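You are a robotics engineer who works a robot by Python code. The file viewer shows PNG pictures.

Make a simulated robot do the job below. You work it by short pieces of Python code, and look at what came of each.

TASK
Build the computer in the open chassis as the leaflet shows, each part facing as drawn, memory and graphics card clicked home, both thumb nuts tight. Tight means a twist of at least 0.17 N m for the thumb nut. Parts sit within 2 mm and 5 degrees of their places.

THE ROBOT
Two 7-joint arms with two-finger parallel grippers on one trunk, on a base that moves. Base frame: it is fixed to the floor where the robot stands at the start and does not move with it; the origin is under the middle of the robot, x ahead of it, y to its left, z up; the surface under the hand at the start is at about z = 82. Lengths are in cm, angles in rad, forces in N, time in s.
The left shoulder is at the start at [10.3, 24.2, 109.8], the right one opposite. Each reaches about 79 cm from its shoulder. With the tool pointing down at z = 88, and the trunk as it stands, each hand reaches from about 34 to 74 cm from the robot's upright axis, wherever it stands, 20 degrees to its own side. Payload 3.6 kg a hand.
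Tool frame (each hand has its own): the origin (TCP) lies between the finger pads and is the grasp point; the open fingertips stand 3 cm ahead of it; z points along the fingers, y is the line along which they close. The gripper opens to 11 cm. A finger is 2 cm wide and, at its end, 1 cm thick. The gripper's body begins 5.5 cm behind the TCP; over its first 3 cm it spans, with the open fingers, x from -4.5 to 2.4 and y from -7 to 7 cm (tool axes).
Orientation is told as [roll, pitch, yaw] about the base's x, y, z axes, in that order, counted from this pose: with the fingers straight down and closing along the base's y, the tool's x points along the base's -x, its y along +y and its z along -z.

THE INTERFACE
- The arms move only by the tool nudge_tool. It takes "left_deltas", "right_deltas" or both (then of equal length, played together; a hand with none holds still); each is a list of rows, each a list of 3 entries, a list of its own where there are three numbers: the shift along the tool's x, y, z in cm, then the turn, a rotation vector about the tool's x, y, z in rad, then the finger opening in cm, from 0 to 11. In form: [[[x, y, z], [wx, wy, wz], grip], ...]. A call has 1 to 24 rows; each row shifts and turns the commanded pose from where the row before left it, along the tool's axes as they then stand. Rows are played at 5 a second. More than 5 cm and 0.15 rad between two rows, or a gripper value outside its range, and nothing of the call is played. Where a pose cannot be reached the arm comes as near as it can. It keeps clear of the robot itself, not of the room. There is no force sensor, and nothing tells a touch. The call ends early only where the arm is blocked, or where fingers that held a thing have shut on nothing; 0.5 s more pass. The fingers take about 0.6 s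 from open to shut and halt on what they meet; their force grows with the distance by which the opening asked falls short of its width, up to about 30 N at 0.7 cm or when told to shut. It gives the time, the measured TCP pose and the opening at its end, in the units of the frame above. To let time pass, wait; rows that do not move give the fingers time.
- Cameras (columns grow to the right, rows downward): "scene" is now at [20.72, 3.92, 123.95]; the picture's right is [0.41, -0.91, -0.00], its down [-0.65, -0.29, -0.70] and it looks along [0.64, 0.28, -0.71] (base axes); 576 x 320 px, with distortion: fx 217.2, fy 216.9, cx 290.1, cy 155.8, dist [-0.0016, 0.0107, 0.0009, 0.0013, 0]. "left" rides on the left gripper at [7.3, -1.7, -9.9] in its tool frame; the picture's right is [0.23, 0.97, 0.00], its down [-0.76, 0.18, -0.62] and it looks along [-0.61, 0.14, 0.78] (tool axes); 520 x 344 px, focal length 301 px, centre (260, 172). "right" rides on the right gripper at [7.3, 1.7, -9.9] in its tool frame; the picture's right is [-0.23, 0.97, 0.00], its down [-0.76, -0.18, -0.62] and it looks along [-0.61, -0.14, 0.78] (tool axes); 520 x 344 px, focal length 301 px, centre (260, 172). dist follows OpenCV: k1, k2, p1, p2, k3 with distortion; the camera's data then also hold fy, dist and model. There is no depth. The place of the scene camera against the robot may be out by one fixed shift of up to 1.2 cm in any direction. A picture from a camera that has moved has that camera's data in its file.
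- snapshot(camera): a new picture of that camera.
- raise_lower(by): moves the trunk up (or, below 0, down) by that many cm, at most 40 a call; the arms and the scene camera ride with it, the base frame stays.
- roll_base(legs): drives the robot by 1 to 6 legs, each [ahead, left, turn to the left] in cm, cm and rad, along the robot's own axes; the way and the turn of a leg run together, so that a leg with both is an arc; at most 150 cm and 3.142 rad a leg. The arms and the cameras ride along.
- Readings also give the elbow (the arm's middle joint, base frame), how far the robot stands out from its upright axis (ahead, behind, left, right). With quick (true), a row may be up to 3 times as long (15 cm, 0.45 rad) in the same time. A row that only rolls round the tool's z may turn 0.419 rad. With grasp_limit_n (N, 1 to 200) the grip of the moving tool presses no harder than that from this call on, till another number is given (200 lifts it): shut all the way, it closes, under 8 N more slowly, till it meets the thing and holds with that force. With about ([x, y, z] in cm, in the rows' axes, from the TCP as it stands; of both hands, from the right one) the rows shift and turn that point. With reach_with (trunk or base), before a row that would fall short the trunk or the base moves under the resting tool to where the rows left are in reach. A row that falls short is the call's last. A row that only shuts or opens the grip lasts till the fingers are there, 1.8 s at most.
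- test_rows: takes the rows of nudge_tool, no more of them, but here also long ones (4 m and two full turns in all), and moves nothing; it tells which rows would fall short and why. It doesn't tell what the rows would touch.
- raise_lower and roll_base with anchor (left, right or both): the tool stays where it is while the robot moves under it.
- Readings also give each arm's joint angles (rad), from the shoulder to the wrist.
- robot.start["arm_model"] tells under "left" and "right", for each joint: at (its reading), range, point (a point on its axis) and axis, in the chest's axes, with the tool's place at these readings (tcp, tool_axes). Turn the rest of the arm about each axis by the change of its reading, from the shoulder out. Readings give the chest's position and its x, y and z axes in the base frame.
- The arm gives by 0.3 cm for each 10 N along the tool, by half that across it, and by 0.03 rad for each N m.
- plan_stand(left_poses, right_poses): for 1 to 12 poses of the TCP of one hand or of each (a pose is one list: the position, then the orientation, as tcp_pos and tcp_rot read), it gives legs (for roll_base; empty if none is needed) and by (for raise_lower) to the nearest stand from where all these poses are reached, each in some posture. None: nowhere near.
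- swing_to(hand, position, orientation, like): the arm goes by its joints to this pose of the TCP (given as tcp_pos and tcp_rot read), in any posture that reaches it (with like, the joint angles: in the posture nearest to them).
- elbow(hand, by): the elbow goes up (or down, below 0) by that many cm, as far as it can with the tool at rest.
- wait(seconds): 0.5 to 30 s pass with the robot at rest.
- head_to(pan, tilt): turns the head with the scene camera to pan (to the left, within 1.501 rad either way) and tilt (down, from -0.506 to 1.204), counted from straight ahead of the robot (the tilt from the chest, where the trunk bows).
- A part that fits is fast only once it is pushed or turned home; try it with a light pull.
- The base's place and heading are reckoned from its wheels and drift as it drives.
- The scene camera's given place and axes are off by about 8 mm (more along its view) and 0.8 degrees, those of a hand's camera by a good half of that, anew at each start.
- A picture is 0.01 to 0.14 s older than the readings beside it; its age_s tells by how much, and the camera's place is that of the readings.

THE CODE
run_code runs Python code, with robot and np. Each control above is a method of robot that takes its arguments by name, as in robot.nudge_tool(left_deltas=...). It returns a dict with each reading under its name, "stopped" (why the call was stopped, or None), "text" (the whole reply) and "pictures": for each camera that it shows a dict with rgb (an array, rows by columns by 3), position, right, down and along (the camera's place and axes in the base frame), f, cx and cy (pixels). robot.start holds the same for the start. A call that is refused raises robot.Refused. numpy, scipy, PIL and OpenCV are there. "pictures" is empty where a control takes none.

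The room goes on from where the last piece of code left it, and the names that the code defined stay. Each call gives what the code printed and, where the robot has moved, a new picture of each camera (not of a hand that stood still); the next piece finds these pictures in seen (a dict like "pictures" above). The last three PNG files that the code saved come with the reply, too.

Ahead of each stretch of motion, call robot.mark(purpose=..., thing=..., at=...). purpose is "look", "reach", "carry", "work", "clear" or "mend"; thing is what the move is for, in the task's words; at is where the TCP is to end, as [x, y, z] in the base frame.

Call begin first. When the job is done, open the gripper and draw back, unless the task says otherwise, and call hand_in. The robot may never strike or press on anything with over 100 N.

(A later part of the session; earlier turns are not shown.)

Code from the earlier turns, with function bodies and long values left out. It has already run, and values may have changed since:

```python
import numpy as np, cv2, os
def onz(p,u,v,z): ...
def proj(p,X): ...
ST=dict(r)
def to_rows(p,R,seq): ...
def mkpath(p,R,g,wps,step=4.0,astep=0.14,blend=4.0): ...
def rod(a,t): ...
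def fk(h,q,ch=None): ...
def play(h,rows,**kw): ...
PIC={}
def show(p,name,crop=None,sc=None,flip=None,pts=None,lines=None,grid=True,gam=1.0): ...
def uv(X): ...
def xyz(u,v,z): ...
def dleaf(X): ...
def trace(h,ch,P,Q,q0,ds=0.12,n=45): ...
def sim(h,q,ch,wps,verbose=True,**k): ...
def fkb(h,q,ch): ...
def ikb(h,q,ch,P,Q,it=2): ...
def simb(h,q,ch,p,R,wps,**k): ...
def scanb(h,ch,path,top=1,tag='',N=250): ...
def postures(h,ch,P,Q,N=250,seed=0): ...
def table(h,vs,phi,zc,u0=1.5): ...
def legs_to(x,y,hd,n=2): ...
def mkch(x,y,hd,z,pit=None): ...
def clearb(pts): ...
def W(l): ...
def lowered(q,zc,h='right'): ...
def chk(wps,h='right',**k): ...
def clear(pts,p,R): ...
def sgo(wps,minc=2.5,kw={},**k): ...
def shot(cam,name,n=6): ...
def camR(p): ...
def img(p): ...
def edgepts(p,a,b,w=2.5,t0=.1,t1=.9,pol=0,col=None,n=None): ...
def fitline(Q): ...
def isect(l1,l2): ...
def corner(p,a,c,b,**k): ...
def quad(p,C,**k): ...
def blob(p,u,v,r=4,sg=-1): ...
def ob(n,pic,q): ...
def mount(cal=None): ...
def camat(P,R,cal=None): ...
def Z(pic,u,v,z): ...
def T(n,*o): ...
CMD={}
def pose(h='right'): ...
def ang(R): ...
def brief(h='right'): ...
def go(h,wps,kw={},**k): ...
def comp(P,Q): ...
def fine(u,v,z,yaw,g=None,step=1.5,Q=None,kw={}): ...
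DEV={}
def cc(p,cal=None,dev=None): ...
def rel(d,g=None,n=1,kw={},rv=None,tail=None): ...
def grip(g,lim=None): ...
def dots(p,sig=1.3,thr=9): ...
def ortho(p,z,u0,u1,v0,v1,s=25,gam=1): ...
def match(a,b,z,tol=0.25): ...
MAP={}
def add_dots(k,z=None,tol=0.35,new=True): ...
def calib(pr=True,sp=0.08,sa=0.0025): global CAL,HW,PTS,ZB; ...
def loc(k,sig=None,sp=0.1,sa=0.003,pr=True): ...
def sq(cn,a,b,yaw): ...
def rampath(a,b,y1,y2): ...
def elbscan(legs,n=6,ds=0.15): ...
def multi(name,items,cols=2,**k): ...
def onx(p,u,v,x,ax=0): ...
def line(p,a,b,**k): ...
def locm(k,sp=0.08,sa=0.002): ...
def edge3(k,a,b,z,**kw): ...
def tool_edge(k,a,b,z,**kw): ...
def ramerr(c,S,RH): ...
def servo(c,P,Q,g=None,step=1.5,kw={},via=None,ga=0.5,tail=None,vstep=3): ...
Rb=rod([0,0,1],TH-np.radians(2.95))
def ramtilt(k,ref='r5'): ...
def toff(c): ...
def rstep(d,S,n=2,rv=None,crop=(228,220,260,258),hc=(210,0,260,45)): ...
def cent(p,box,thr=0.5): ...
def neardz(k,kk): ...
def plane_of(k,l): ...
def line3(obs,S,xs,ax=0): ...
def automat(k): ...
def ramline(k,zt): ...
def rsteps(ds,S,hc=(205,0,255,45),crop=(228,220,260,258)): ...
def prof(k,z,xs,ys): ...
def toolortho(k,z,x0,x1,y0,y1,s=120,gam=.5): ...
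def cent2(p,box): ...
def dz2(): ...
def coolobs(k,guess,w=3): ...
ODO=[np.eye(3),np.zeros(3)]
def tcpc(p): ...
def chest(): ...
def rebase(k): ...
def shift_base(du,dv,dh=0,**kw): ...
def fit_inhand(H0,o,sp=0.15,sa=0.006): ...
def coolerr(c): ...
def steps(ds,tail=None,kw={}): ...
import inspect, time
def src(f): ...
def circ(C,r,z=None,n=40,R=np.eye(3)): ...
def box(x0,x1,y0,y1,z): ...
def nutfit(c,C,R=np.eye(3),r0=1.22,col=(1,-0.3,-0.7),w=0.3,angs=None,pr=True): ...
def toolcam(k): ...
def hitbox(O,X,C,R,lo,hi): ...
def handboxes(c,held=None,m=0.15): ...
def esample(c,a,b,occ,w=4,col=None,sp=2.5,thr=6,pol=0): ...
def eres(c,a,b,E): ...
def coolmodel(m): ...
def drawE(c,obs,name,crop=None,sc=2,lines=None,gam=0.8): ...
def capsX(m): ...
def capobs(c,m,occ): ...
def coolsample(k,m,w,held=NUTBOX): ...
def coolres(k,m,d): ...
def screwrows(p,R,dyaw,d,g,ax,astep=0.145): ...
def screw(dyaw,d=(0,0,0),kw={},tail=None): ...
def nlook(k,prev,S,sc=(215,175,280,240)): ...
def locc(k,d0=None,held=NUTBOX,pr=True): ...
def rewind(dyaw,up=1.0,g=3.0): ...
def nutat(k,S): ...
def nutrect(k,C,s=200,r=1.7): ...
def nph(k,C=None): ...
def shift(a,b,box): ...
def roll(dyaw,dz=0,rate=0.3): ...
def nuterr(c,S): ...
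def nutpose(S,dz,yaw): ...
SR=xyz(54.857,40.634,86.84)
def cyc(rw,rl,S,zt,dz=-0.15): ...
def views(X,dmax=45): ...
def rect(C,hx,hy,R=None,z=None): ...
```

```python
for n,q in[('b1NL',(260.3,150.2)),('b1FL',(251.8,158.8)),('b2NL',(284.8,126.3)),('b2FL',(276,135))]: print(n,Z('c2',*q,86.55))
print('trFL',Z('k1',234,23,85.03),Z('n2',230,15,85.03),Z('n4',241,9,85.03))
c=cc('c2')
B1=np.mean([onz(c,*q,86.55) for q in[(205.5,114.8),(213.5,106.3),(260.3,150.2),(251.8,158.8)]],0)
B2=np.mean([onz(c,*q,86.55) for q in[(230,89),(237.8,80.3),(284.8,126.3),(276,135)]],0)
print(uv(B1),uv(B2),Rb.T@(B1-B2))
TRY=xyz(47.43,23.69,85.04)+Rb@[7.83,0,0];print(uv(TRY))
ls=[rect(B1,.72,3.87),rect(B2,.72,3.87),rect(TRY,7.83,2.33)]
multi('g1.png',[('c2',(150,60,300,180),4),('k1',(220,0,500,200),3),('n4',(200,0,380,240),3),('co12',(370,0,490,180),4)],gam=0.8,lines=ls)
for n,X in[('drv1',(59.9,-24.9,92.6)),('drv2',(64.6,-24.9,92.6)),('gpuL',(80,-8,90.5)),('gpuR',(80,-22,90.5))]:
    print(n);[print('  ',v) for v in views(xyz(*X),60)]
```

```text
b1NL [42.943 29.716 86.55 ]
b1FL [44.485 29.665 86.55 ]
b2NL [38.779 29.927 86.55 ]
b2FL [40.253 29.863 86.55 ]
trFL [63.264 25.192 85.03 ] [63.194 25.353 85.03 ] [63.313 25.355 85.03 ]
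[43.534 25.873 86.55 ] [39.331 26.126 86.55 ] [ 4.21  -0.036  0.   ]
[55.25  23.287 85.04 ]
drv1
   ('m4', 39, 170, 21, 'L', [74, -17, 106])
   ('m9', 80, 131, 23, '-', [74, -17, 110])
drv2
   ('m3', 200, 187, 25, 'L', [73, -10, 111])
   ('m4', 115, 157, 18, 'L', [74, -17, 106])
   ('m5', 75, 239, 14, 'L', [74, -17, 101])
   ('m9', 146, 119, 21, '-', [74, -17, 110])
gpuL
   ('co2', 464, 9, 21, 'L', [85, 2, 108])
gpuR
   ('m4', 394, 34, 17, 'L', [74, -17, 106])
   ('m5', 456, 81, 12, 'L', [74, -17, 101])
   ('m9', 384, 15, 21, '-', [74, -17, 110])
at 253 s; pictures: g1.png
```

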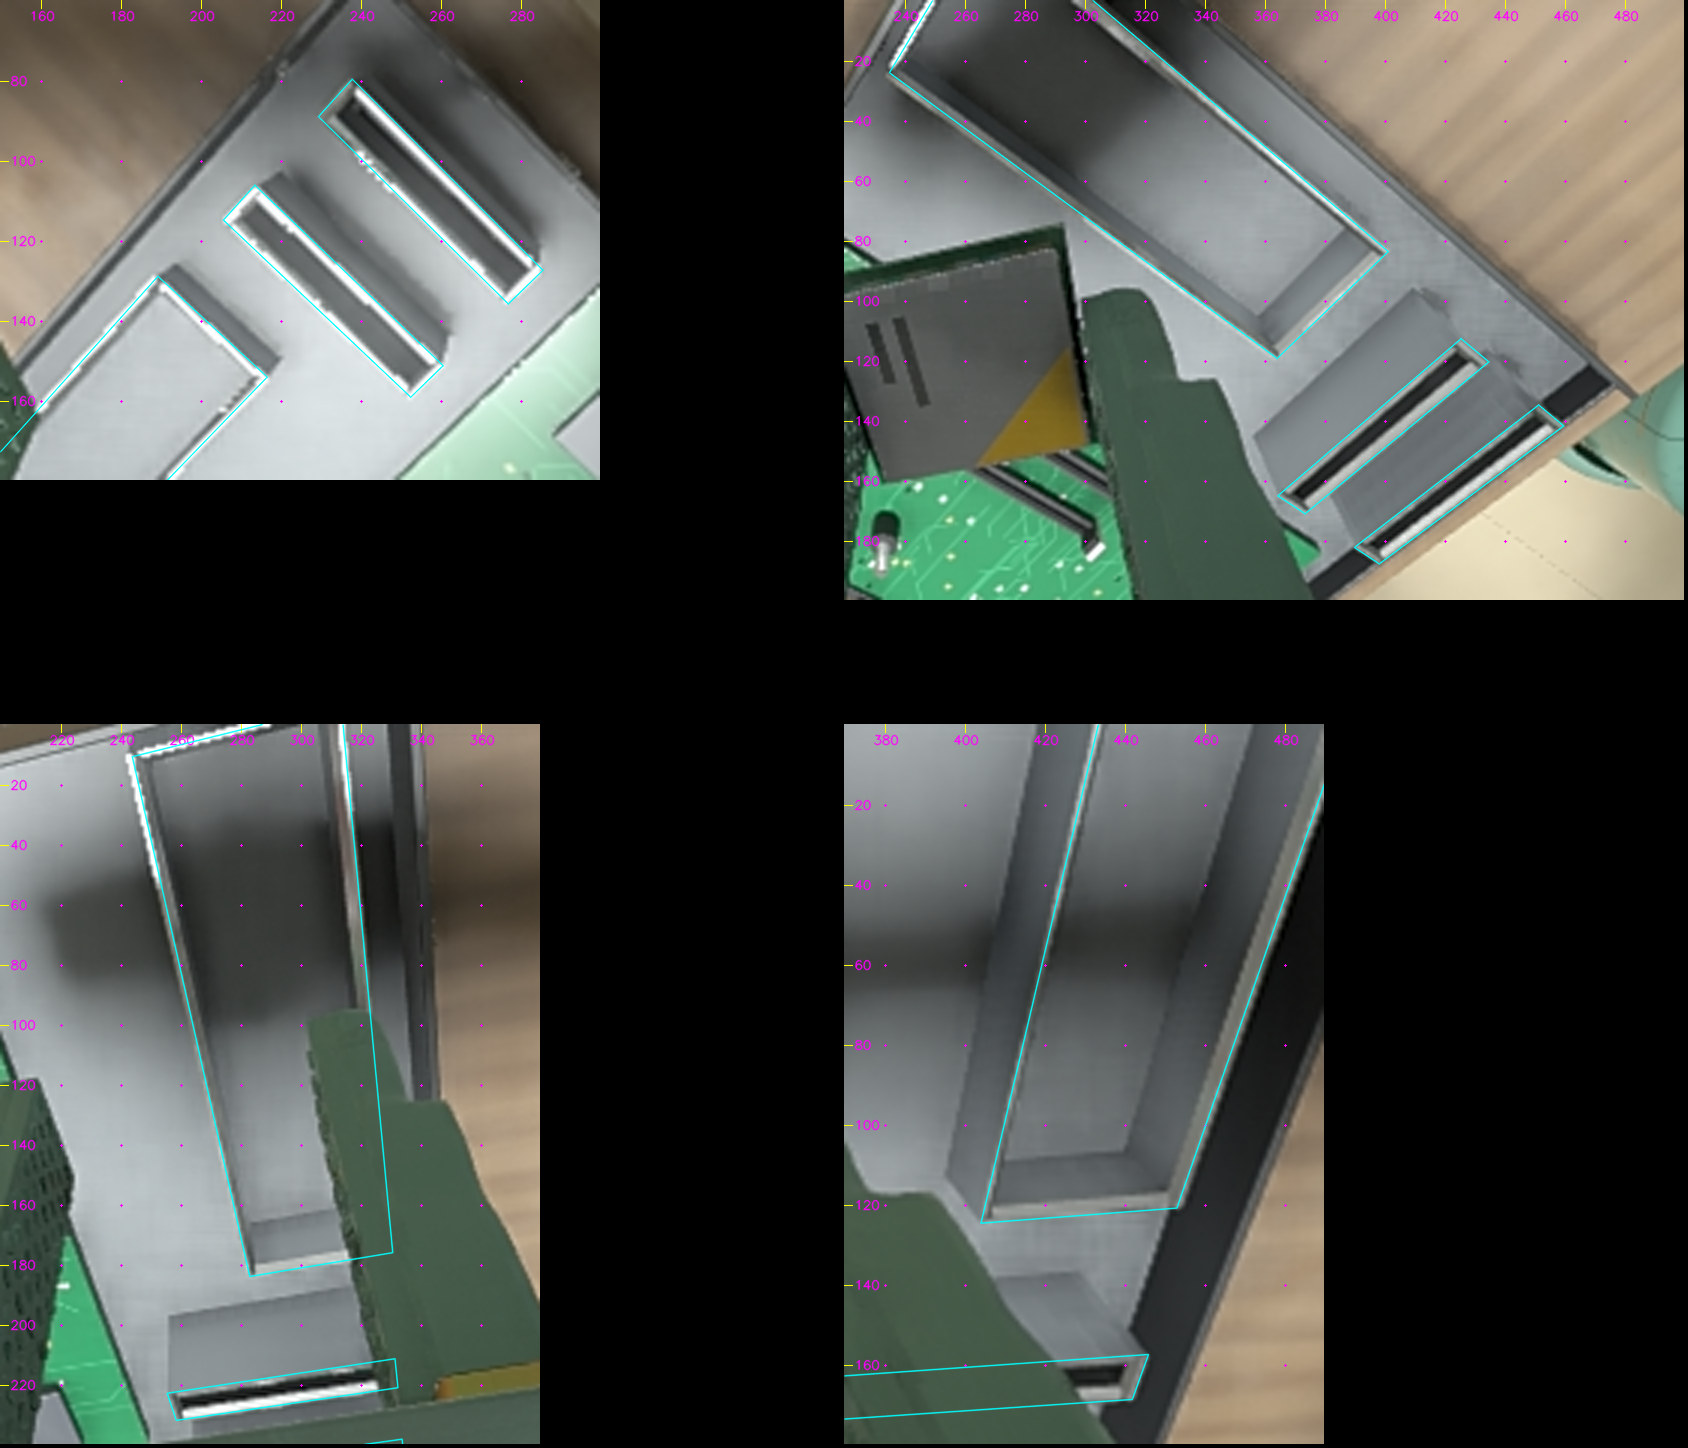

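```python
show(cc('m4'),'g1.png',sc=2.5,gam=0.7)
show(cc('m9'),'g2.png',sc=2.5,gam=0.7)
multi('g3.png',[('m2',None,1.5),('m3',None,1.5),('m5',None,1.5),('co2',None,1.5)],gam=0.7)
```

```text
at 253 s; pictures: g1.png, g2.png, g3.png
```

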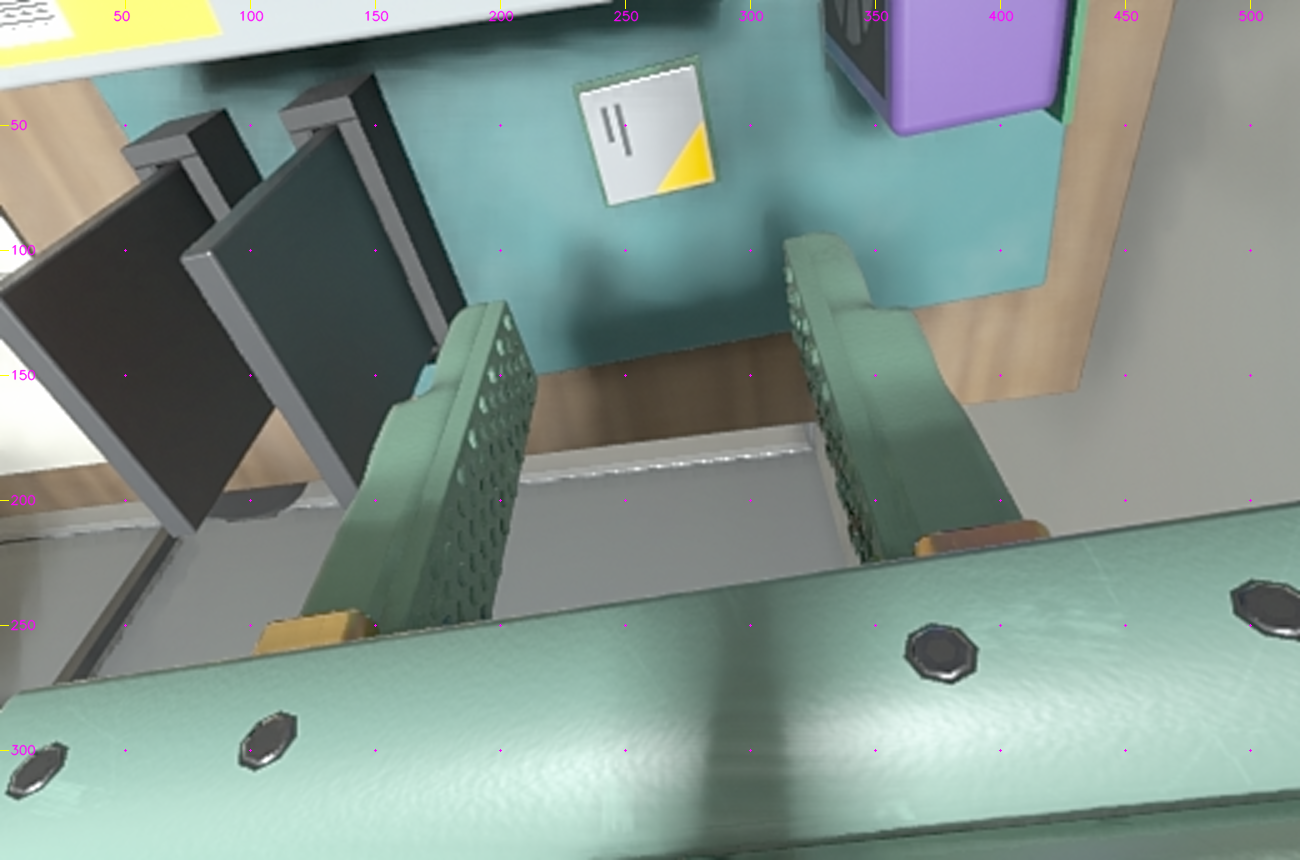

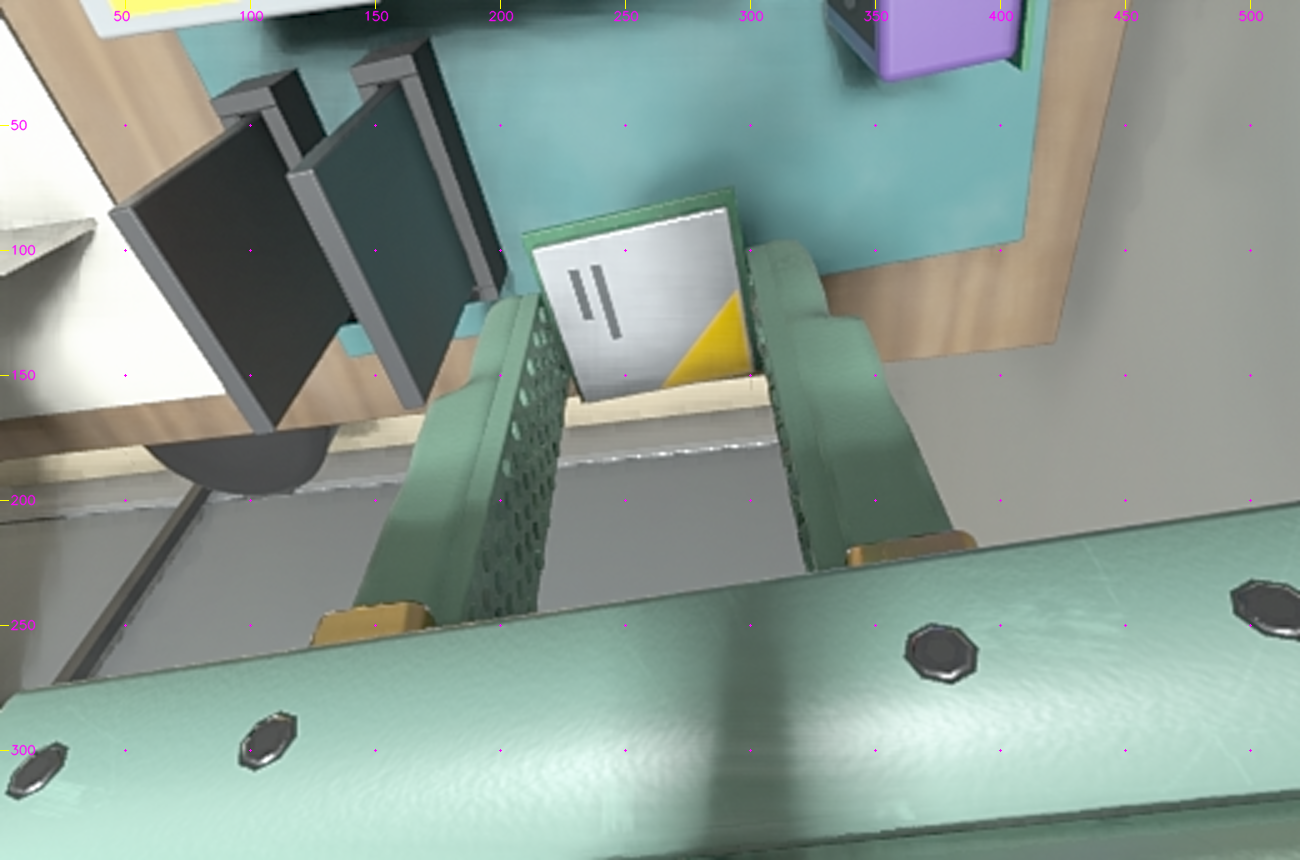

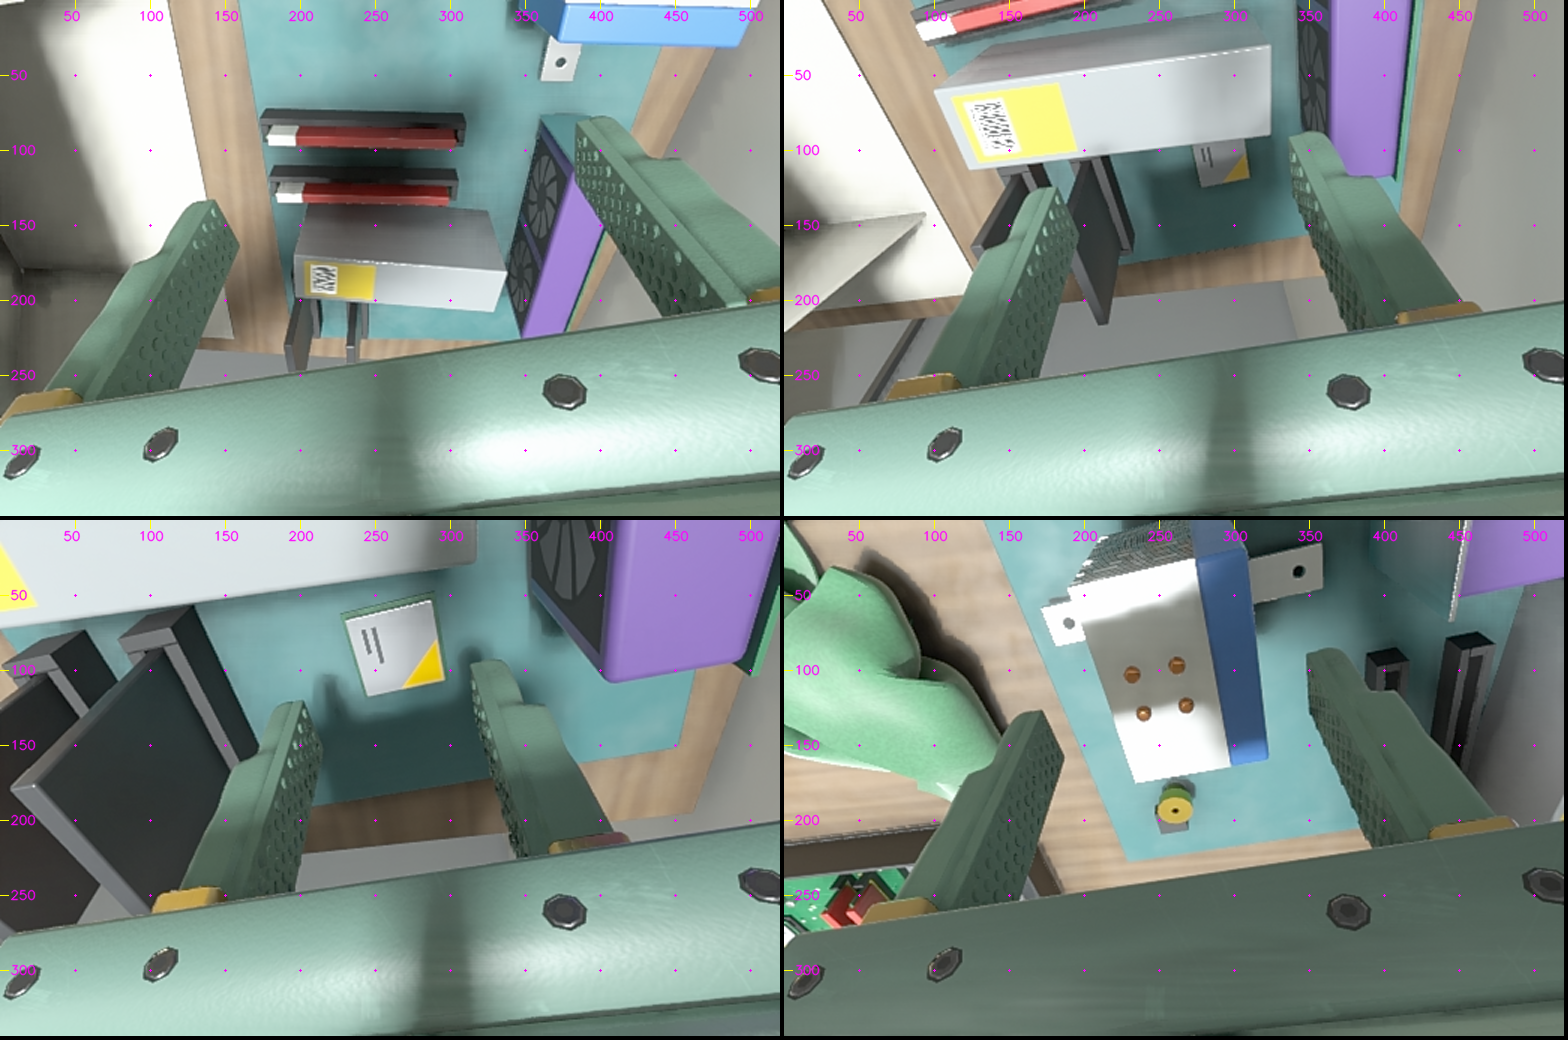

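```python
T('d2NL',('m4',72.5,103),('m5',7,178),('m9',115,69.5));T('d2FL',('m4',85,100.5),('m5',23,174),('m9',126,67.5))
T('d2NR',('m3',210.5,216),('m9',161.5,163.5));T('d2FR',('m3',217,215),('m9',170,162))
T('d1NR',('m4',70,215),('m9',101,173.5));T('d1FR',('m4',78.5,213),('m9',109,172))
for q in[(115,69.5),(126,67.5),(161.5,163.5),(170,162),(43.5,84),(54,82),(101,173.5),(109,172)]: print(Z('m9',*q,92.6))
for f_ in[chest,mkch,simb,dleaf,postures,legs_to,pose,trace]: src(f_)
print(ODO, ST['robot x, y, heading'], uv(chest()[0]))
```

```text
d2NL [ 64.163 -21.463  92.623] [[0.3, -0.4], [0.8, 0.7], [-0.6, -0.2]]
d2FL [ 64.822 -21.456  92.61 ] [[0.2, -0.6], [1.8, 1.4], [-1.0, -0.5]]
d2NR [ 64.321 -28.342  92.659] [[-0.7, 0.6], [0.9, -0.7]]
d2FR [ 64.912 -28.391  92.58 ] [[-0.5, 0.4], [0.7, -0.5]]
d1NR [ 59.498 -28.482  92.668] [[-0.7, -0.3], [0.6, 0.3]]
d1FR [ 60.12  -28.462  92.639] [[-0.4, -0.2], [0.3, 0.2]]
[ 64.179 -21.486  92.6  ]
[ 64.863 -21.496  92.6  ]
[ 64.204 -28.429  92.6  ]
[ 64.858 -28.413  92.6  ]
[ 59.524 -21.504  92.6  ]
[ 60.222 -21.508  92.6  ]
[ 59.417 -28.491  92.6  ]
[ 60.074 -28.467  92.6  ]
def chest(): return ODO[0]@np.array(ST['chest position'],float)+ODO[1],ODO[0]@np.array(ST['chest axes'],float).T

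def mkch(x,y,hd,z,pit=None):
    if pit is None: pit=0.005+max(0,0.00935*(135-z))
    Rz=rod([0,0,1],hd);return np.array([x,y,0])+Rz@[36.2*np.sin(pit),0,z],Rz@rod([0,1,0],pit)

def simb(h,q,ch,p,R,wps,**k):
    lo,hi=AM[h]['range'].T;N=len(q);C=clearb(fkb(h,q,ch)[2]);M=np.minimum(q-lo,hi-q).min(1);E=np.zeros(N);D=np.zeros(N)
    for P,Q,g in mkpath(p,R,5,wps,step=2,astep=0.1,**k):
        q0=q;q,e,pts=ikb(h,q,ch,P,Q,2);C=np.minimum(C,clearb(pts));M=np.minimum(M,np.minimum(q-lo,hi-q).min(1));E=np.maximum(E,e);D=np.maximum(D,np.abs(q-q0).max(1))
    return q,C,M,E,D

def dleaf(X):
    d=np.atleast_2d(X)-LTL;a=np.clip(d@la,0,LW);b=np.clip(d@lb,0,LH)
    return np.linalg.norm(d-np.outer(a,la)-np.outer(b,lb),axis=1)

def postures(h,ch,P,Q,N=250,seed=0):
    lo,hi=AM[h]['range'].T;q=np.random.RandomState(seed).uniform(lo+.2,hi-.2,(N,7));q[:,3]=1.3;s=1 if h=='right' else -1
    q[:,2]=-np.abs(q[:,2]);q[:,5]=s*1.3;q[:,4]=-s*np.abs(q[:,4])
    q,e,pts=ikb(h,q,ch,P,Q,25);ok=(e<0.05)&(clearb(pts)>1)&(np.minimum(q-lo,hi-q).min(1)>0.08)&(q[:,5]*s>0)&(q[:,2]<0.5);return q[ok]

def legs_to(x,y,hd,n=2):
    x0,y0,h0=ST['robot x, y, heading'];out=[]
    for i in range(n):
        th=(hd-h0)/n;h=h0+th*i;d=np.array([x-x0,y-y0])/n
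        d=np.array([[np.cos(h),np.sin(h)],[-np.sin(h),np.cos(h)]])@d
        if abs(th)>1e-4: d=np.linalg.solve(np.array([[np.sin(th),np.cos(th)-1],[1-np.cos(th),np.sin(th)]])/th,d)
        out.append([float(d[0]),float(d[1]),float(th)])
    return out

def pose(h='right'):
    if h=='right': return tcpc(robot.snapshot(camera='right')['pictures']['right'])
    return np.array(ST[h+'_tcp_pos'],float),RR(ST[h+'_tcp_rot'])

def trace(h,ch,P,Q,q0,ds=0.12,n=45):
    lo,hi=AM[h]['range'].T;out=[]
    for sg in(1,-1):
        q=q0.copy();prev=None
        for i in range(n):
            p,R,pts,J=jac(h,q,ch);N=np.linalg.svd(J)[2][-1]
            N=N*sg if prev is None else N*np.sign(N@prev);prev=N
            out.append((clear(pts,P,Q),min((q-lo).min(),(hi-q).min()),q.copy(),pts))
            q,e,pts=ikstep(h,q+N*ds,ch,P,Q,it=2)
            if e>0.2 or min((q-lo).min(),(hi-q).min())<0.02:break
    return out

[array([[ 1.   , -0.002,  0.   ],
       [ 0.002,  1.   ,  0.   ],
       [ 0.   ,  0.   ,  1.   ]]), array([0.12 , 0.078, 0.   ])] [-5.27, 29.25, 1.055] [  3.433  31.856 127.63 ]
at 253 s; pictures: none, as the robot has not moved
```

```python
import itertools
bx,by,bh=ST['robot x, y, heading']
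def chs(du,dv,zc,dh=0):
    b=np.array([bx,by,0])+xyz(du,dv,0);return mkch(b[0],b[1],bh+dh,zc)
pD1=[(64.52,-24.96,92.3,270),(64.52,-24.96,102,270),(58,14,102,268),(43.53,25.87,100,267),(43.53,25.87,92.3,267)]
pD2=[(59.8,-24.98,92.3,270),(59.8,-24.98,102,270),(58,14,103.5,268),(39.33,26.13,103.5,267),(39.33,26.13,92.3,267)]
pP=[(68,-16.8,90,176),(68,-16.8,96,176),(66,12,96,176),(55.25,23.29,96,177),(55.25,23.29,90,177)]
pG=[(80,-15,90.5,270),(80,-15,95,270),(70,5,104,270),(52,38,104,267),(44.5,49,98,267),(44.5,49,91,267)]
t0=time.time()
for dv,zc,dh in itertools.product((-14,-19,-24),(127.6,133),(0,-0.3)):
    ch=chs(0,dv,zc,dh);s=f'dv{dv} z{zc} dh{dh} sh{np.round(uv(fk("right",np.zeros(7),ch)[2][1]))}'
    for n,p_ in(('D1',pD1),('D2',pD2),('P',pP),('G',pG)):
        r=scanb('right',ch,p_,top=0,N=80)
        s+=f' | {n} '+('none' if r is None else f'C{r[2][0]:.1f} M{r[3][0]:.2f} E{r[4][0]:.1f} D{r[5][0]:.2f}')
    print(s)
print(time.time()-t0)
```

```text
dv-14 z127.6 dh0 sh[ 22.   3. 127.] | D1 C9.8 M0.01 E0.0 D0.12 | D2 C3.2 M0.20 E0.0 D0.08 | P C9.7 M0.01 E0.0 D0.08 | G none
dv-14 z127.6 dh-0.3 sh[ 18.  -3. 127.] | D1 C5.7 M0.23 E0.0 D0.10 | D2 C4.2 M0.31 E0.0 D0.10 | P C4.9 M0.29 E0.0 D0.08 | G none
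dv-14 z133 dh0 sh[ 21.   1. 133.] | D1 C3.6 M0.25 E0.0 D0.19 | D2 C5.0 M0.14 E0.0 D0.13 | P C6.3 M0.27 E0.0 D0.16 | G none
dv-14 z133 dh-0.3 sh[ 16.  -4. 133.] | D1 C7.5 M0.23 E0.0 D0.10 | D2 C5.7 M0.38 E0.0 D0.09 | P C6.0 M0.24 E0.0 D0.10 | G none
dv-19 z127.6 dh0 sh[ 22.  -2. 127.] | D1 C4.5 M0.34 E0.0 D0.10 | D2 C3.2 M0.35 E0.0 D0.08 | P C5.4 M0.25 E0.0 D0.11 | G none
dv-19 z127.6 dh-0.3 sh[ 18.  -8. 127.] | D1 C5.5 M0.27 E0.0 D0.09 | D2 C4.5 M0.31 E0.0 D0.10 | P C4.7 M0.26 E0.0 D0.07 | G none
dv-19 z133 dh0 sh[ 21.  -4. 133.] | D1 C4.5 M0.25 E0.0 D0.14 | D2 C4.3 M0.24 E0.0 D0.11 | P C5.4 M0.45 E0.0 D0.11 | G none
dv-19 z133 dh-0.3 sh[ 16.  -9. 133.] | D1 C7.5 M0.24 E0.0 D0.09 | D2 C6.1 M0.29 E0.0 D0.09 | P C5.2 M0.27 E0.0 D0.08 | G none
dv-24 z127.6 dh0 sh[ 22.  -7. 127.] | D1 C4.7 M0.28 E0.0 D0.10 | D2 C3.0 M0.37 E0.0 D0.09 | P C5.1 M0.30 E0.0 D0.10 | G none
dv-24 z127.6 dh-0.3 sh[ 18. -13. 127.] | D1 C5.8 M0.25 E0.0 D0.08 | D2 C5.0 M0.29 E0.0 D0.09 | P C3.6 M0.32 E0.0 D0.06 | G none
dv-24 z133 dh0 sh[ 21.  -9. 133.] | D1 C4.6 M0.34 E0.0 D0.11 | D2 C4.7 M0.27 E0.0 D0.09 | P C5.1 M0.46 E0.0 D0.09 | G none
dv-24 z133 dh-0.3 sh[ 16. -14. 133.] | D1 C7.3 M0.26 E0.0 D0.08 | D2 C6.4 M0.30 E0.0 D0.08 | P C4.1 M0.26 E0.0 D0.11 | G none
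3.6605076789855957
at 253 s; pictures: none, as the robot has not moved
```

```python
pts=fk('right',np.array(ST['right_joint angles']),chest())[2];print(np.round([uv(x) for x in pts],1),uv(np.array([bx,by,0])))
pG0=[(80,-15,90.5,270),(80,-15,95,270),(72,-5,100,270)]
for dv,zc,dh in itertools.product((-19,-26,-33),(118,122,126,130),(0,0.25)):
    ch=chs(0,dv,zc,dh);s=f'dv{dv} z{zc} dh{dh} sh{np.round(uv(fk("right",np.zeros(7),ch)[2][1]))}'
    for n,p_ in(('G0',pG0),('G',pG),('D2',pD2)):
        r=scanb('right',ch,p_,top=0,N=120)
        s+=f' | {n} '+('none' if r is None else f'C{r[2][0]:.1f} M{r[3][0]:.2f} E{r[4][0]:.1f} D{r[5][0]:.2f} q4 {r[0][0][3]:.2f}')
    print(s)
print([k for k in ST]);print(ST['text'])
```

```text
[[ 17.6  21.6 127.5]
 [ 22.6  17.  127.5]
 [ 31.5  15.1 125.1]
 [ 52.5  13.4 118.7]
 [ 55.2  22.  115.1]
 [ 55.1  40.7 109.2]
 [ 55.1  40.7 103.7]] [ 1.445 29.686  0.   ]
dv-19 z118 dh0 sh[ 25.   0. 118.] | G0 C6.9 M0.26 E0.0 D0.15 q4 0.74 | G C3.9 M0.30 E0.0 D0.12 q4 0.74 | D2 C4.9 M0.02 E0.0 D0.24 q4 1.71
dv-19 z118 dh0.25 sh[ 26.   6. 118.] | G0 C6.9 M0.26 E0.0 D0.13 q4 0.73 | G C3.1 M0.36 E0.0 D0.13 q4 0.73 | D2 C5.7 M0.00 E1.9 D0.16 q4 1.60
dv-19 z122 dh0 sh[ 24.  -1. 122.] | G0 C5.7 M0.25 E0.0 D0.16 q4 0.54 | G C5.7 M0.25 E0.0 D0.14 q4 0.54 | D2 C0.1 M0.26 E0.0 D0.07 q4 1.67
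dv-19 z122 dh0.25 sh[ 26.   5. 122.] | G0 C7.6 M0.32 E0.0 D0.15 q4 0.60 | G C6.0 M0.26 E0.0 D0.27 q4 0.60 | D2 C6.3 M0.03 E0.0 D0.12 q4 1.58
dv-19 z126 dh0 sh[ 23.  -2. 126.] | G0 none | G none | D2 C2.6 M0.32 E0.0 D0.08 q4 1.60
dv-19 z126 dh0.25 sh[ 25.   4. 126.] | G0 C6.2 M0.26 E0.1 D0.20 q4 0.30 | G C6.3 M0.26 E0.2 D0.20 q4 0.30 | D2 C6.9 M0.09 E0.0 D0.10 q4 1.53
dv-19 z130 dh0 sh[ 22.  -3. 130.] | G0 none | G none | D2 C4.2 M0.31 E0.0 D0.09 q4 1.51
dv-19 z130 dh0.25 sh[ 25.   3. 130.] | G0 none | G none | D2 C4.2 M0.15 E0.0 D0.08 q4 1.47
dv-26 z118 dh0 sh[ 25.  -7. 118.] | G0 C8.1 M0.25 E0.0 D0.11 q4 0.89 | G C4.1 M0.20 E0.0 D0.12 q4 0.89 | D2 C-3.6 M0.26 E0.0 D0.07 q4 1.88
dv-26 z118 dh0.25 sh[ 26.  -1. 118.] | G0 C8.6 M0.24 E0.0 D0.11 q4 0.95 | G C3.2 M0.42 E0.0 D0.10 q4 0.95 | D2 C4.8 M0.00 E0.9 D0.25 q4 1.81
dv-26 z122 dh0 sh[ 24.  -8. 122.] | G0 C6.8 M0.27 E0.0 D0.12 q4 0.73 | G C4.8 M0.00 E3.8 D0.39 q4 0.73 | D2 C0.2 M0.41 E0.0 D0.08 q4 1.83
dv-26 z122 dh0.25 sh[ 26.  -2. 122.] | G0 C9.9 M0.31 E0.0 D0.11 q4 0.85 | G C7.1 M0.46 E0.0 D0.14 q4 0.85 | D2 C6.7 M0.07 E0.0 D0.15 q4 1.78
dv-26 z126 dh0 sh[ 23.  -9. 126.] | G0 C7.0 M0.26 E0.0 D0.16 q4 0.43 | G C6.0 M0.10 E3.8 D0.38 q4 0.43 | D2 C2.9 M0.44 E0.0 D0.08 q4 1.75
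dv-26 z126 dh0.25 sh[ 25.  -3. 126.] | G0 C9.8 M0.66 E0.0 D0.13 q4 0.70 | G C10.1 M0.31 E0.0 D0.21 q4 0.70 | D2 C7.6 M0.02 E0.0 D0.15 q4 1.73
dv-26 z130 dh0 sh[ 22. -10. 130.] | G0 none | G none | D2 C3.9 M0.34 E0.0 D0.09 q4 1.66
dv-26 z130 dh0.25 sh[ 25.  -4. 130.] | G0 C9.1 M0.34 E0.1 D0.17 q4 0.38 | G C9.4 M0.17 E0.1 D0.26 q4 0.38 | D2 C4.7 M0.18 E0.0 D0.07 q4 1.66
dv-33 z118 dh0 sh[ 25. -14. 118.] | G0 C8.5 M0.15 E0.0 D0.09 q4 0.95 | G C2.2 M0.19 E7.2 D0.26 q4 0.95 | D2 C-3.0 M0.41 E0.0 D0.08 q4 1.99
dv-33 z118 dh0.25 sh[ 26.  -8. 118.] | G0 C9.3 M0.22 E0.0 D0.09 q4 1.07 | G C3.8 M0.29 E0.0 D0.13 q4 1.07 | D2 C6.1 M0.00 E0.0 D0.19 q4 1.97
dv-33 z122 dh0 sh[ 24. -15. 122.] | G0 C7.0 M0.28 E0.0 D0.10 q4 0.79 | G C4.5 M0.06 E8.6 D0.36 q4 0.79 | D2 C1.6 M0.44 E0.0 D0.08 q4 1.93
dv-33 z122 dh0.25 sh[ 26.  -9. 122.] | G0 C10.8 M0.31 E0.0 D0.13 q4 0.96 | G C7.1 M0.29 E2.3 D0.26 q4 0.96 | D2 C7.2 M0.00 E0.0 D0.28 q4 1.93
dv-33 z126 dh0 sh[ 23. -16. 126.] | G0 C7.6 M0.28 E0.0 D0.13 q4 0.51 | G C5.9 M0.26 E11.4 D0.20 q4 0.51 | D2 C3.6 M0.38 E0.0 D0.08 q4 1.85
dv-33 z126 dh0.25 sh[ 25. -10. 126.] | G0 C10.0 M0.59 E0.0 D0.12 q4 0.82 | G C10.0 M0.00 E4.4 D0.43 q4 0.82 | D2 C2.9 M0.17 E0.0 D0.07 q4 1.87
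dv-33 z130 dh0 sh[ 22. -17. 130.] | G0 none | G none | D2 C5.1 M0.29 E0.0 D0.10 q4 1.75
dv-33 z130 dh0.25 sh[ 25. -11. 130.] | G0 C10.0 M0.54 E0.0 D0.13 q4 0.57 | G C10.5 M0.07 E6.9 D0.41 q4 0.57 | D2 C4.8 M0.26 E0.0 D0.08 q4 1.79
['stopped', 'text', 'time', 'left_tcp_pos', 'left_tcp_rot', 'left_gripper_width', 'left_joint angles', 'left_elbow', 'right_tcp_pos', 'right_tcp_rot', 'right_gripper_width', 'right_joint angles', 'right_elbow', 'trunk travel left (down, up)', 'robot x, y, heading', 'stands out', 'chest position', 'chest axes', 'head pan, tilt', 'pictures', "right joints allow a turn about the tool's z of"]
time: 253.1
left_tcp_pos: [-4.48, 70.46, 125.3]
left_tcp_rot: [0.0, 0.002, 1.059]
left_gripper_width: 10.99
left_joint angles: [2.494, 0.791, -1.997, 2.059, 2.745, -1.826, 1.696]
left_elbow: [-33.67, 69.79, 144.48]
right_tcp_pos: [44.62, 51.79, 90.08]
right_tcp_rot: [0.004, 0.001, 2.703]
right_gripper_width: 2.32
right_joint angles: [1.173, 0.991, -1.515, 1.695, -2.318, 1.508, 1.801]
right_elbow: [48.04, 24.57, 118.65]
right joints allow a turn about the tool's z of: [1.571, -5.061]
trunk travel left (down, up): [-38.9, 37.4]
robot x, y, heading: [-5.27, 29.25, 1.055]
stands out: [49.9, 30.0, 51.6, 55.4]
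chest position: [-3.89, 31.74, 127.63]
chest axes: [[0.4886, 0.8689, -0.0793], [-0.8716, 0.4902, 0.0001], [0.0389, 0.0691, 0.9968]]
head pan, tilt: [-0.749, 0.651]
at 253 s; pictures: none, as the robot has not moved
```

```python
D1=xyz(59.81,-24.98,92.62);D2=xyz(64.52,-24.96,92.62)
q0=np.array(ST['right_joint angles']);ch0=chest()
qL=sim('right',q0,ch0,W([(54.9,40.6,95,142),(55.5,38,103.5,200)]),verbose=True)
SEQ=[[(60,5,104,265),(59.8,-24.98,101,270),(59.8,-24.98,92.3,270)],
 [(59.8,-24.98,102,270),(58,12,102.5,268),(39.33,26.13,101,267),(39.33,26.13,92.3,267)],
 [(39.33,26.13,99,267),(59,12,100,268),(64.52,-24.96,99,270),(64.52,-24.96,92.3,270)],
 [(64.52,-24.96,102,270),(60,12,102.5,268),(43.53,25.87,101,267),(43.53,25.87,92.3,267)],
 [(43.53,25.87,99,267),(62,12,99,230),(68,-16.8,98,176),(68,-16.8,90,176)],
 [(68,-16.8,96,176),(66,12,96,176),(55.25,23.29,96,177),(55.25,23.29,90,177)]]
def seqscan(ch,qs,SEQ,top=2,tag=''):
    p,R,pts,_=fk('right',qs,ch);Q=np.array([x[2] for x in trace('right',ch,p,R,qs,0.15,10)][1:]);ez=fkb('right',Q,ch)[2][:,3,2]-pts[3,2];res=[]
    for l in SEQ:
        w=W(l);Q,C,M,E,D=simb('right',Q,ch,p,R,w);p,R=w[-1][:2];res.append((C,M,E,D))
    res=np.array(res);sc=np.minimum(res[:,0].min(0),8)+15*np.minimum(res[:,1].min(0),.25)-20*np.maximum(res[:,2].max(0)-.05,0)
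    for i in list(np.argsort(-sc)[:top])+[np.argmin(abs(ez))]: print(tag,f'{ez[i]:5.1f} sc{sc[i]:.1f}',' | '.join(f'C{r[0,i]:.1f} M{r[1,i]:.2f} E{r[2,i]:.1f}' for r in res))
for dv,zc,dh in[(-26,127.6,.25),(-26,130,.25),(-26,134,.25),(-26,134,0.1),(-24,134,0),(-22,134,-.2),(-22,137,0)]:
    seqscan(chs(0,dv,zc,dh),qL,SEQ,1,f'{dv} {zc} {dh}')
```

```text
rows 9 clear 8.1 lim 0.55 err 0.00 dq 0.15 q [ 1.545  1.171 -1.604  1.917 -2.198  1.762  0.69 ] elb [ 52.965   9.359 125.844]
-26 127.6 0.25   0.0 sc5.0 C4.0 M0.14 E0.0 | C3.9 M0.13 E0.0 | C3.9 M0.30 E0.0 | C3.1 M0.27 E0.0 | C3.1 M0.45 E0.0 | C5.0 M0.45 E0.0
-26 127.6 0.25   0.0 sc5.0 C4.0 M0.14 E0.0 | C3.9 M0.13 E0.0 | C3.9 M0.30 E0.0 | C3.1 M0.27 E0.0 | C3.1 M0.45 E0.0 | C5.0 M0.45 E0.0
-26 130 0.25   0.9 sc7.0 C4.5 M0.17 E0.0 | C4.5 M0.17 E0.0 | C5.5 M0.34 E0.0 | C4.6 M0.31 E0.0 | C4.6 M0.31 E0.0 | C5.6 M0.31 E0.0
-26 130 0.25   0.0 sc6.5 C5.1 M0.20 E0.0 | C4.6 M0.19 E0.0 | C4.6 M0.36 E0.0 | C3.7 M0.33 E0.0 | C3.7 M0.42 E0.0 | C5.1 M0.42 E0.0
-26 134 0.25   1.0 sc7.7 C6.1 M0.20 E0.0 | C6.1 M0.20 E0.0 | C6.6 M0.15 E0.0 | C5.4 M0.15 E0.0 | C5.4 M0.30 E0.0 | C5.8 M0.30 E0.0
-26 134 0.25   0.0 sc7.1 C6.6 M0.20 E0.0 | C5.7 M0.20 E0.0 | C5.7 M0.16 E0.0 | C4.6 M0.16 E0.0 | C4.6 M0.45 E0.0 | C5.3 M0.45 E0.0
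-26 134 0.1   0.0 sc7.2 C6.9 M0.23 E0.0 | C5.0 M0.23 E0.0 | C5.0 M0.31 E0.0 | C4.2 M0.31 E0.0 | C4.2 M0.53 E0.0 | C3.8 M0.68 E0.0
-26 134 0.1   0.0 sc7.2 C6.9 M0.23 E0.0 | C5.0 M0.23 E0.0 | C5.0 M0.31 E0.0 | C4.2 M0.31 E0.0 | C4.2 M0.53 E0.0 | C3.8 M0.68 E0.0
-24 134 0   0.0 sc6.9 C6.9 M0.29 E0.0 | C5.0 M0.29 E0.0 | C5.0 M0.42 E0.0 | C4.3 M0.42 E0.0 | C4.3 M0.55 E0.0 | C3.2 M0.68 E0.0
-24 134 0   0.0 sc6.9 C6.9 M0.29 E0.0 | C5.0 M0.29 E0.0 | C5.0 M0.42 E0.0 | C4.3 M0.42 E0.0 | C4.3 M0.55 E0.0 | C3.2 M0.68 E0.0
-22 134 -0.2   2.9 sc6.9 C6.6 M0.21 E0.0 | C6.6 M0.21 E0.0 | C7.6 M0.36 E0.0 | C6.6 M0.35 E0.0 | C6.6 M0.55 E0.0 | C3.7 M0.61 E0.0
-22 134 -0.2   0.0 sc5.5 C6.4 M0.54 E0.0 | C5.3 M0.54 E0.0 | C5.3 M0.55 E0.0 | C4.6 M0.60 E0.0 | C4.6 M0.60 E0.0 | C1.8 M0.66 E0.0
-22 137 0   0.0 sc7.3 C7.5 M0.21 E0.0 | C6.0 M0.21 E0.0 | C6.0 M0.39 E0.0 | C5.4 M0.39 E0.0 | C5.4 M0.55 E0.0 | C4.1 M0.73 E0.0
-22 137 0   0.0 sc7.3 C7.5 M0.21 E0.0 | C6.0 M0.21 E0.0 | C6.0 M0.39 E0.0 | C5.4 M0.39 E0.0 | C5.4 M0.55 E0.0 | C4.1 M0.73 E0.0
at 253 s; pictures: none, as the robot has not moved
```

```python
shot('left','l6',2)
b=np.array([bx,by,0]);el=np.array(ST['left_elbow'])-b;el2=b+xyz(0,-26,0)+rod([0,0,1],0.25)@el;print(uv(b+el),uv(el2))
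lt=np.array(ST['left_tcp_pos'])-b;print(uv(b+lt),uv(b+xyz(0,-26,0)+rod([0,0,1],0.25)@lt))
print({k:PIC[k]['base'] for k in('leaf1','s2','s3','s4','base1','c1','s5','l5','m1','m4','r5','co2')})
print({k:np.round(uv(np.array(PIC[k]['st']['left_elbow']))).tolist() for k in('s2','s3','s4','base1','c1','s5','l5','m1','m4','r5','co2') if 'st' in PIC[k]})
ls=[circ(b+xyz(0,-26,0),28,0.)]
multi('g1.png',[(PIC['s4'],None,1.3),(PIC['s5'],None,1.3),(PIC['l5'],None,1.3),(PIC['l6'],None,1.3),(PIC['base1'],None,1.3),(PIC['s2'],None,1.3)],gam=0.8)
```

```text
[-17.108  75.575 144.48 ] [-27.884  43.559 144.48 ]
[ 11.485  69.662 125.3  ] [  1.283  44.903 125.3  ]
{'leaf1': [0.16, 0.01, 0.001], 's2': [0.16, 0.01, 0.001], 's3': [0.16, 0.01, 0.001], 's4': [0.16, 0.01, 0.001], 'base1': [0.16, 0.01, 0.001], 'c1': [-2.63, 13.67, 1.062], 's5': [-2.63, 13.67, 1.062], 'l5': [-2.63, 13.67, 1.062], 'm1': [-2.63, 13.67, 1.062], 'm4': [-2.63, 13.67, 1.062], 'r5': [-2.63, 13.67, 1.062], 'co2': [-2.63, 13.67, 1.062]}
{'m4': [-17.0, 61.0, 139.0], 'r5': [-18.0, 59.0, 147.0], 'co2': [-17.0, 60.0, 144.0]}
at 253 s; pictures: g1.png
```

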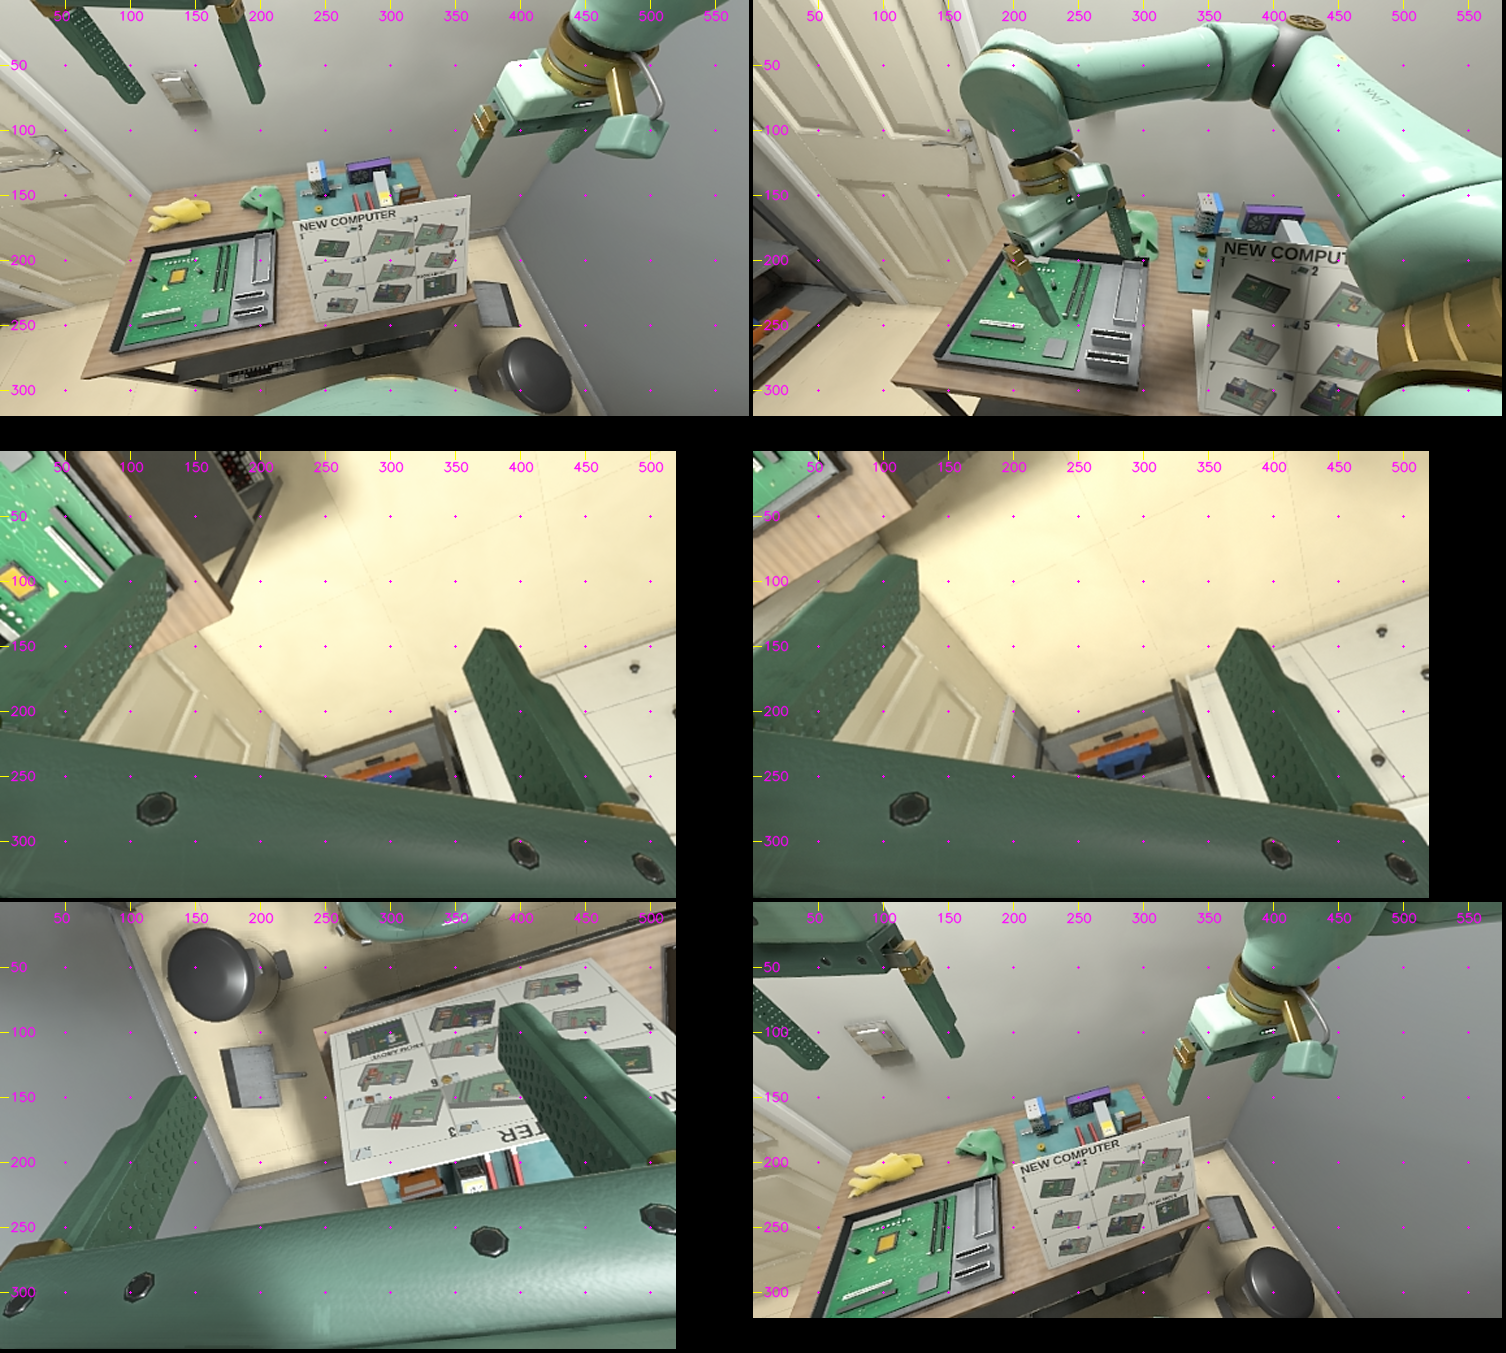

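```python
robot.mark(purpose='clear',thing='second thumb nut',at=[float(x) for x in xyz(55.5,38,103.5)])
p,R=CMD['right'];P_=uv(p);y_=ang(R)[2]
seq=mkpath(p,R,3.0,W([(P_[0],P_[1],93,y_,3.0,1.6),(55.2,39.8,99,y_+28,3.0),(55.5,38,103.5,200,3.0)]),step=4,blend=2);CMD['right']=seq[-1][:2]
play('right',[[[0,0,0],[0,0,0],3.0]]+to_rows(p,R,seq),grasp_limit_n=200)
shot('right','v0');c=locc('v0',held=None);Cn,ph=nutat('v0',SR)
robot.mark(purpose='reach',thing='drive',at=[float(x) for x in xyz(59.8,-24.98,92.3)])
shift_base(0,-26,0.25)
shot('right','v1');c=loc('v1',sp=0.6,sa=0.006)
show(c,'g1.png',sc=2,lines=[rect(B1,.72,3.87),rect(B2,.72,3.87),rect(TRY,7.83,2.33)],pts=np.array(list(MAP.values())))
```

```text
uv [ 55.651  37.926 103.486] rpy [  -0.04   -0.12 -159.63] w 3.02 off [ 0.151 -0.074 -0.014] [-0.    0.13  0.37] q [ 1.53  1.17 -1.58  1.91 -2.2   1.77  0.67] t 255.5 
v0 dev [-0.13   0.071  0.032] [-0.06  0.03  0.07] cost 7.8 [(23, -0.1), (41, 0.1), (44, 0.1), (19, 0.0), (12, -0.1), (10, 0.0)] caps 4 dots 18 22
  true [ 55.513  37.982 103.519] [  -0.002   -0.166 -159.559]
   true-cmd [ 0.014 -0.017  0.019] [-0.064  0.153  0.441]
  nut top by stud axis [54.857 40.629 87.85 ]
nut [ 0.026 -0.01 ] apothem 1.222 phase 20.6 rms 0.0094
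  in tool [ 0.375 -2.69  15.668]
uv [ 52.058  25.191 103.422] rpy [  -0.17   -0.29 -145.19] w 3.02 off [0. 0. 0.] [0. 0. 0.] q [ 1.53  1.17 -1.58  1.91 -2.2   1.77  0.67] t 258.1 
[0.81, 3.98, 1.312]
v1 matched 16 of 16
  dev [-0.049 -0.227  0.129] [-0.036 -0.109 -0.194] rms px 0.1
  true [ 52.037  24.955 103.552] [  -0.076   -0.223 -145.387]
at 258 s; pictures: scene, right, left, g1.png
```

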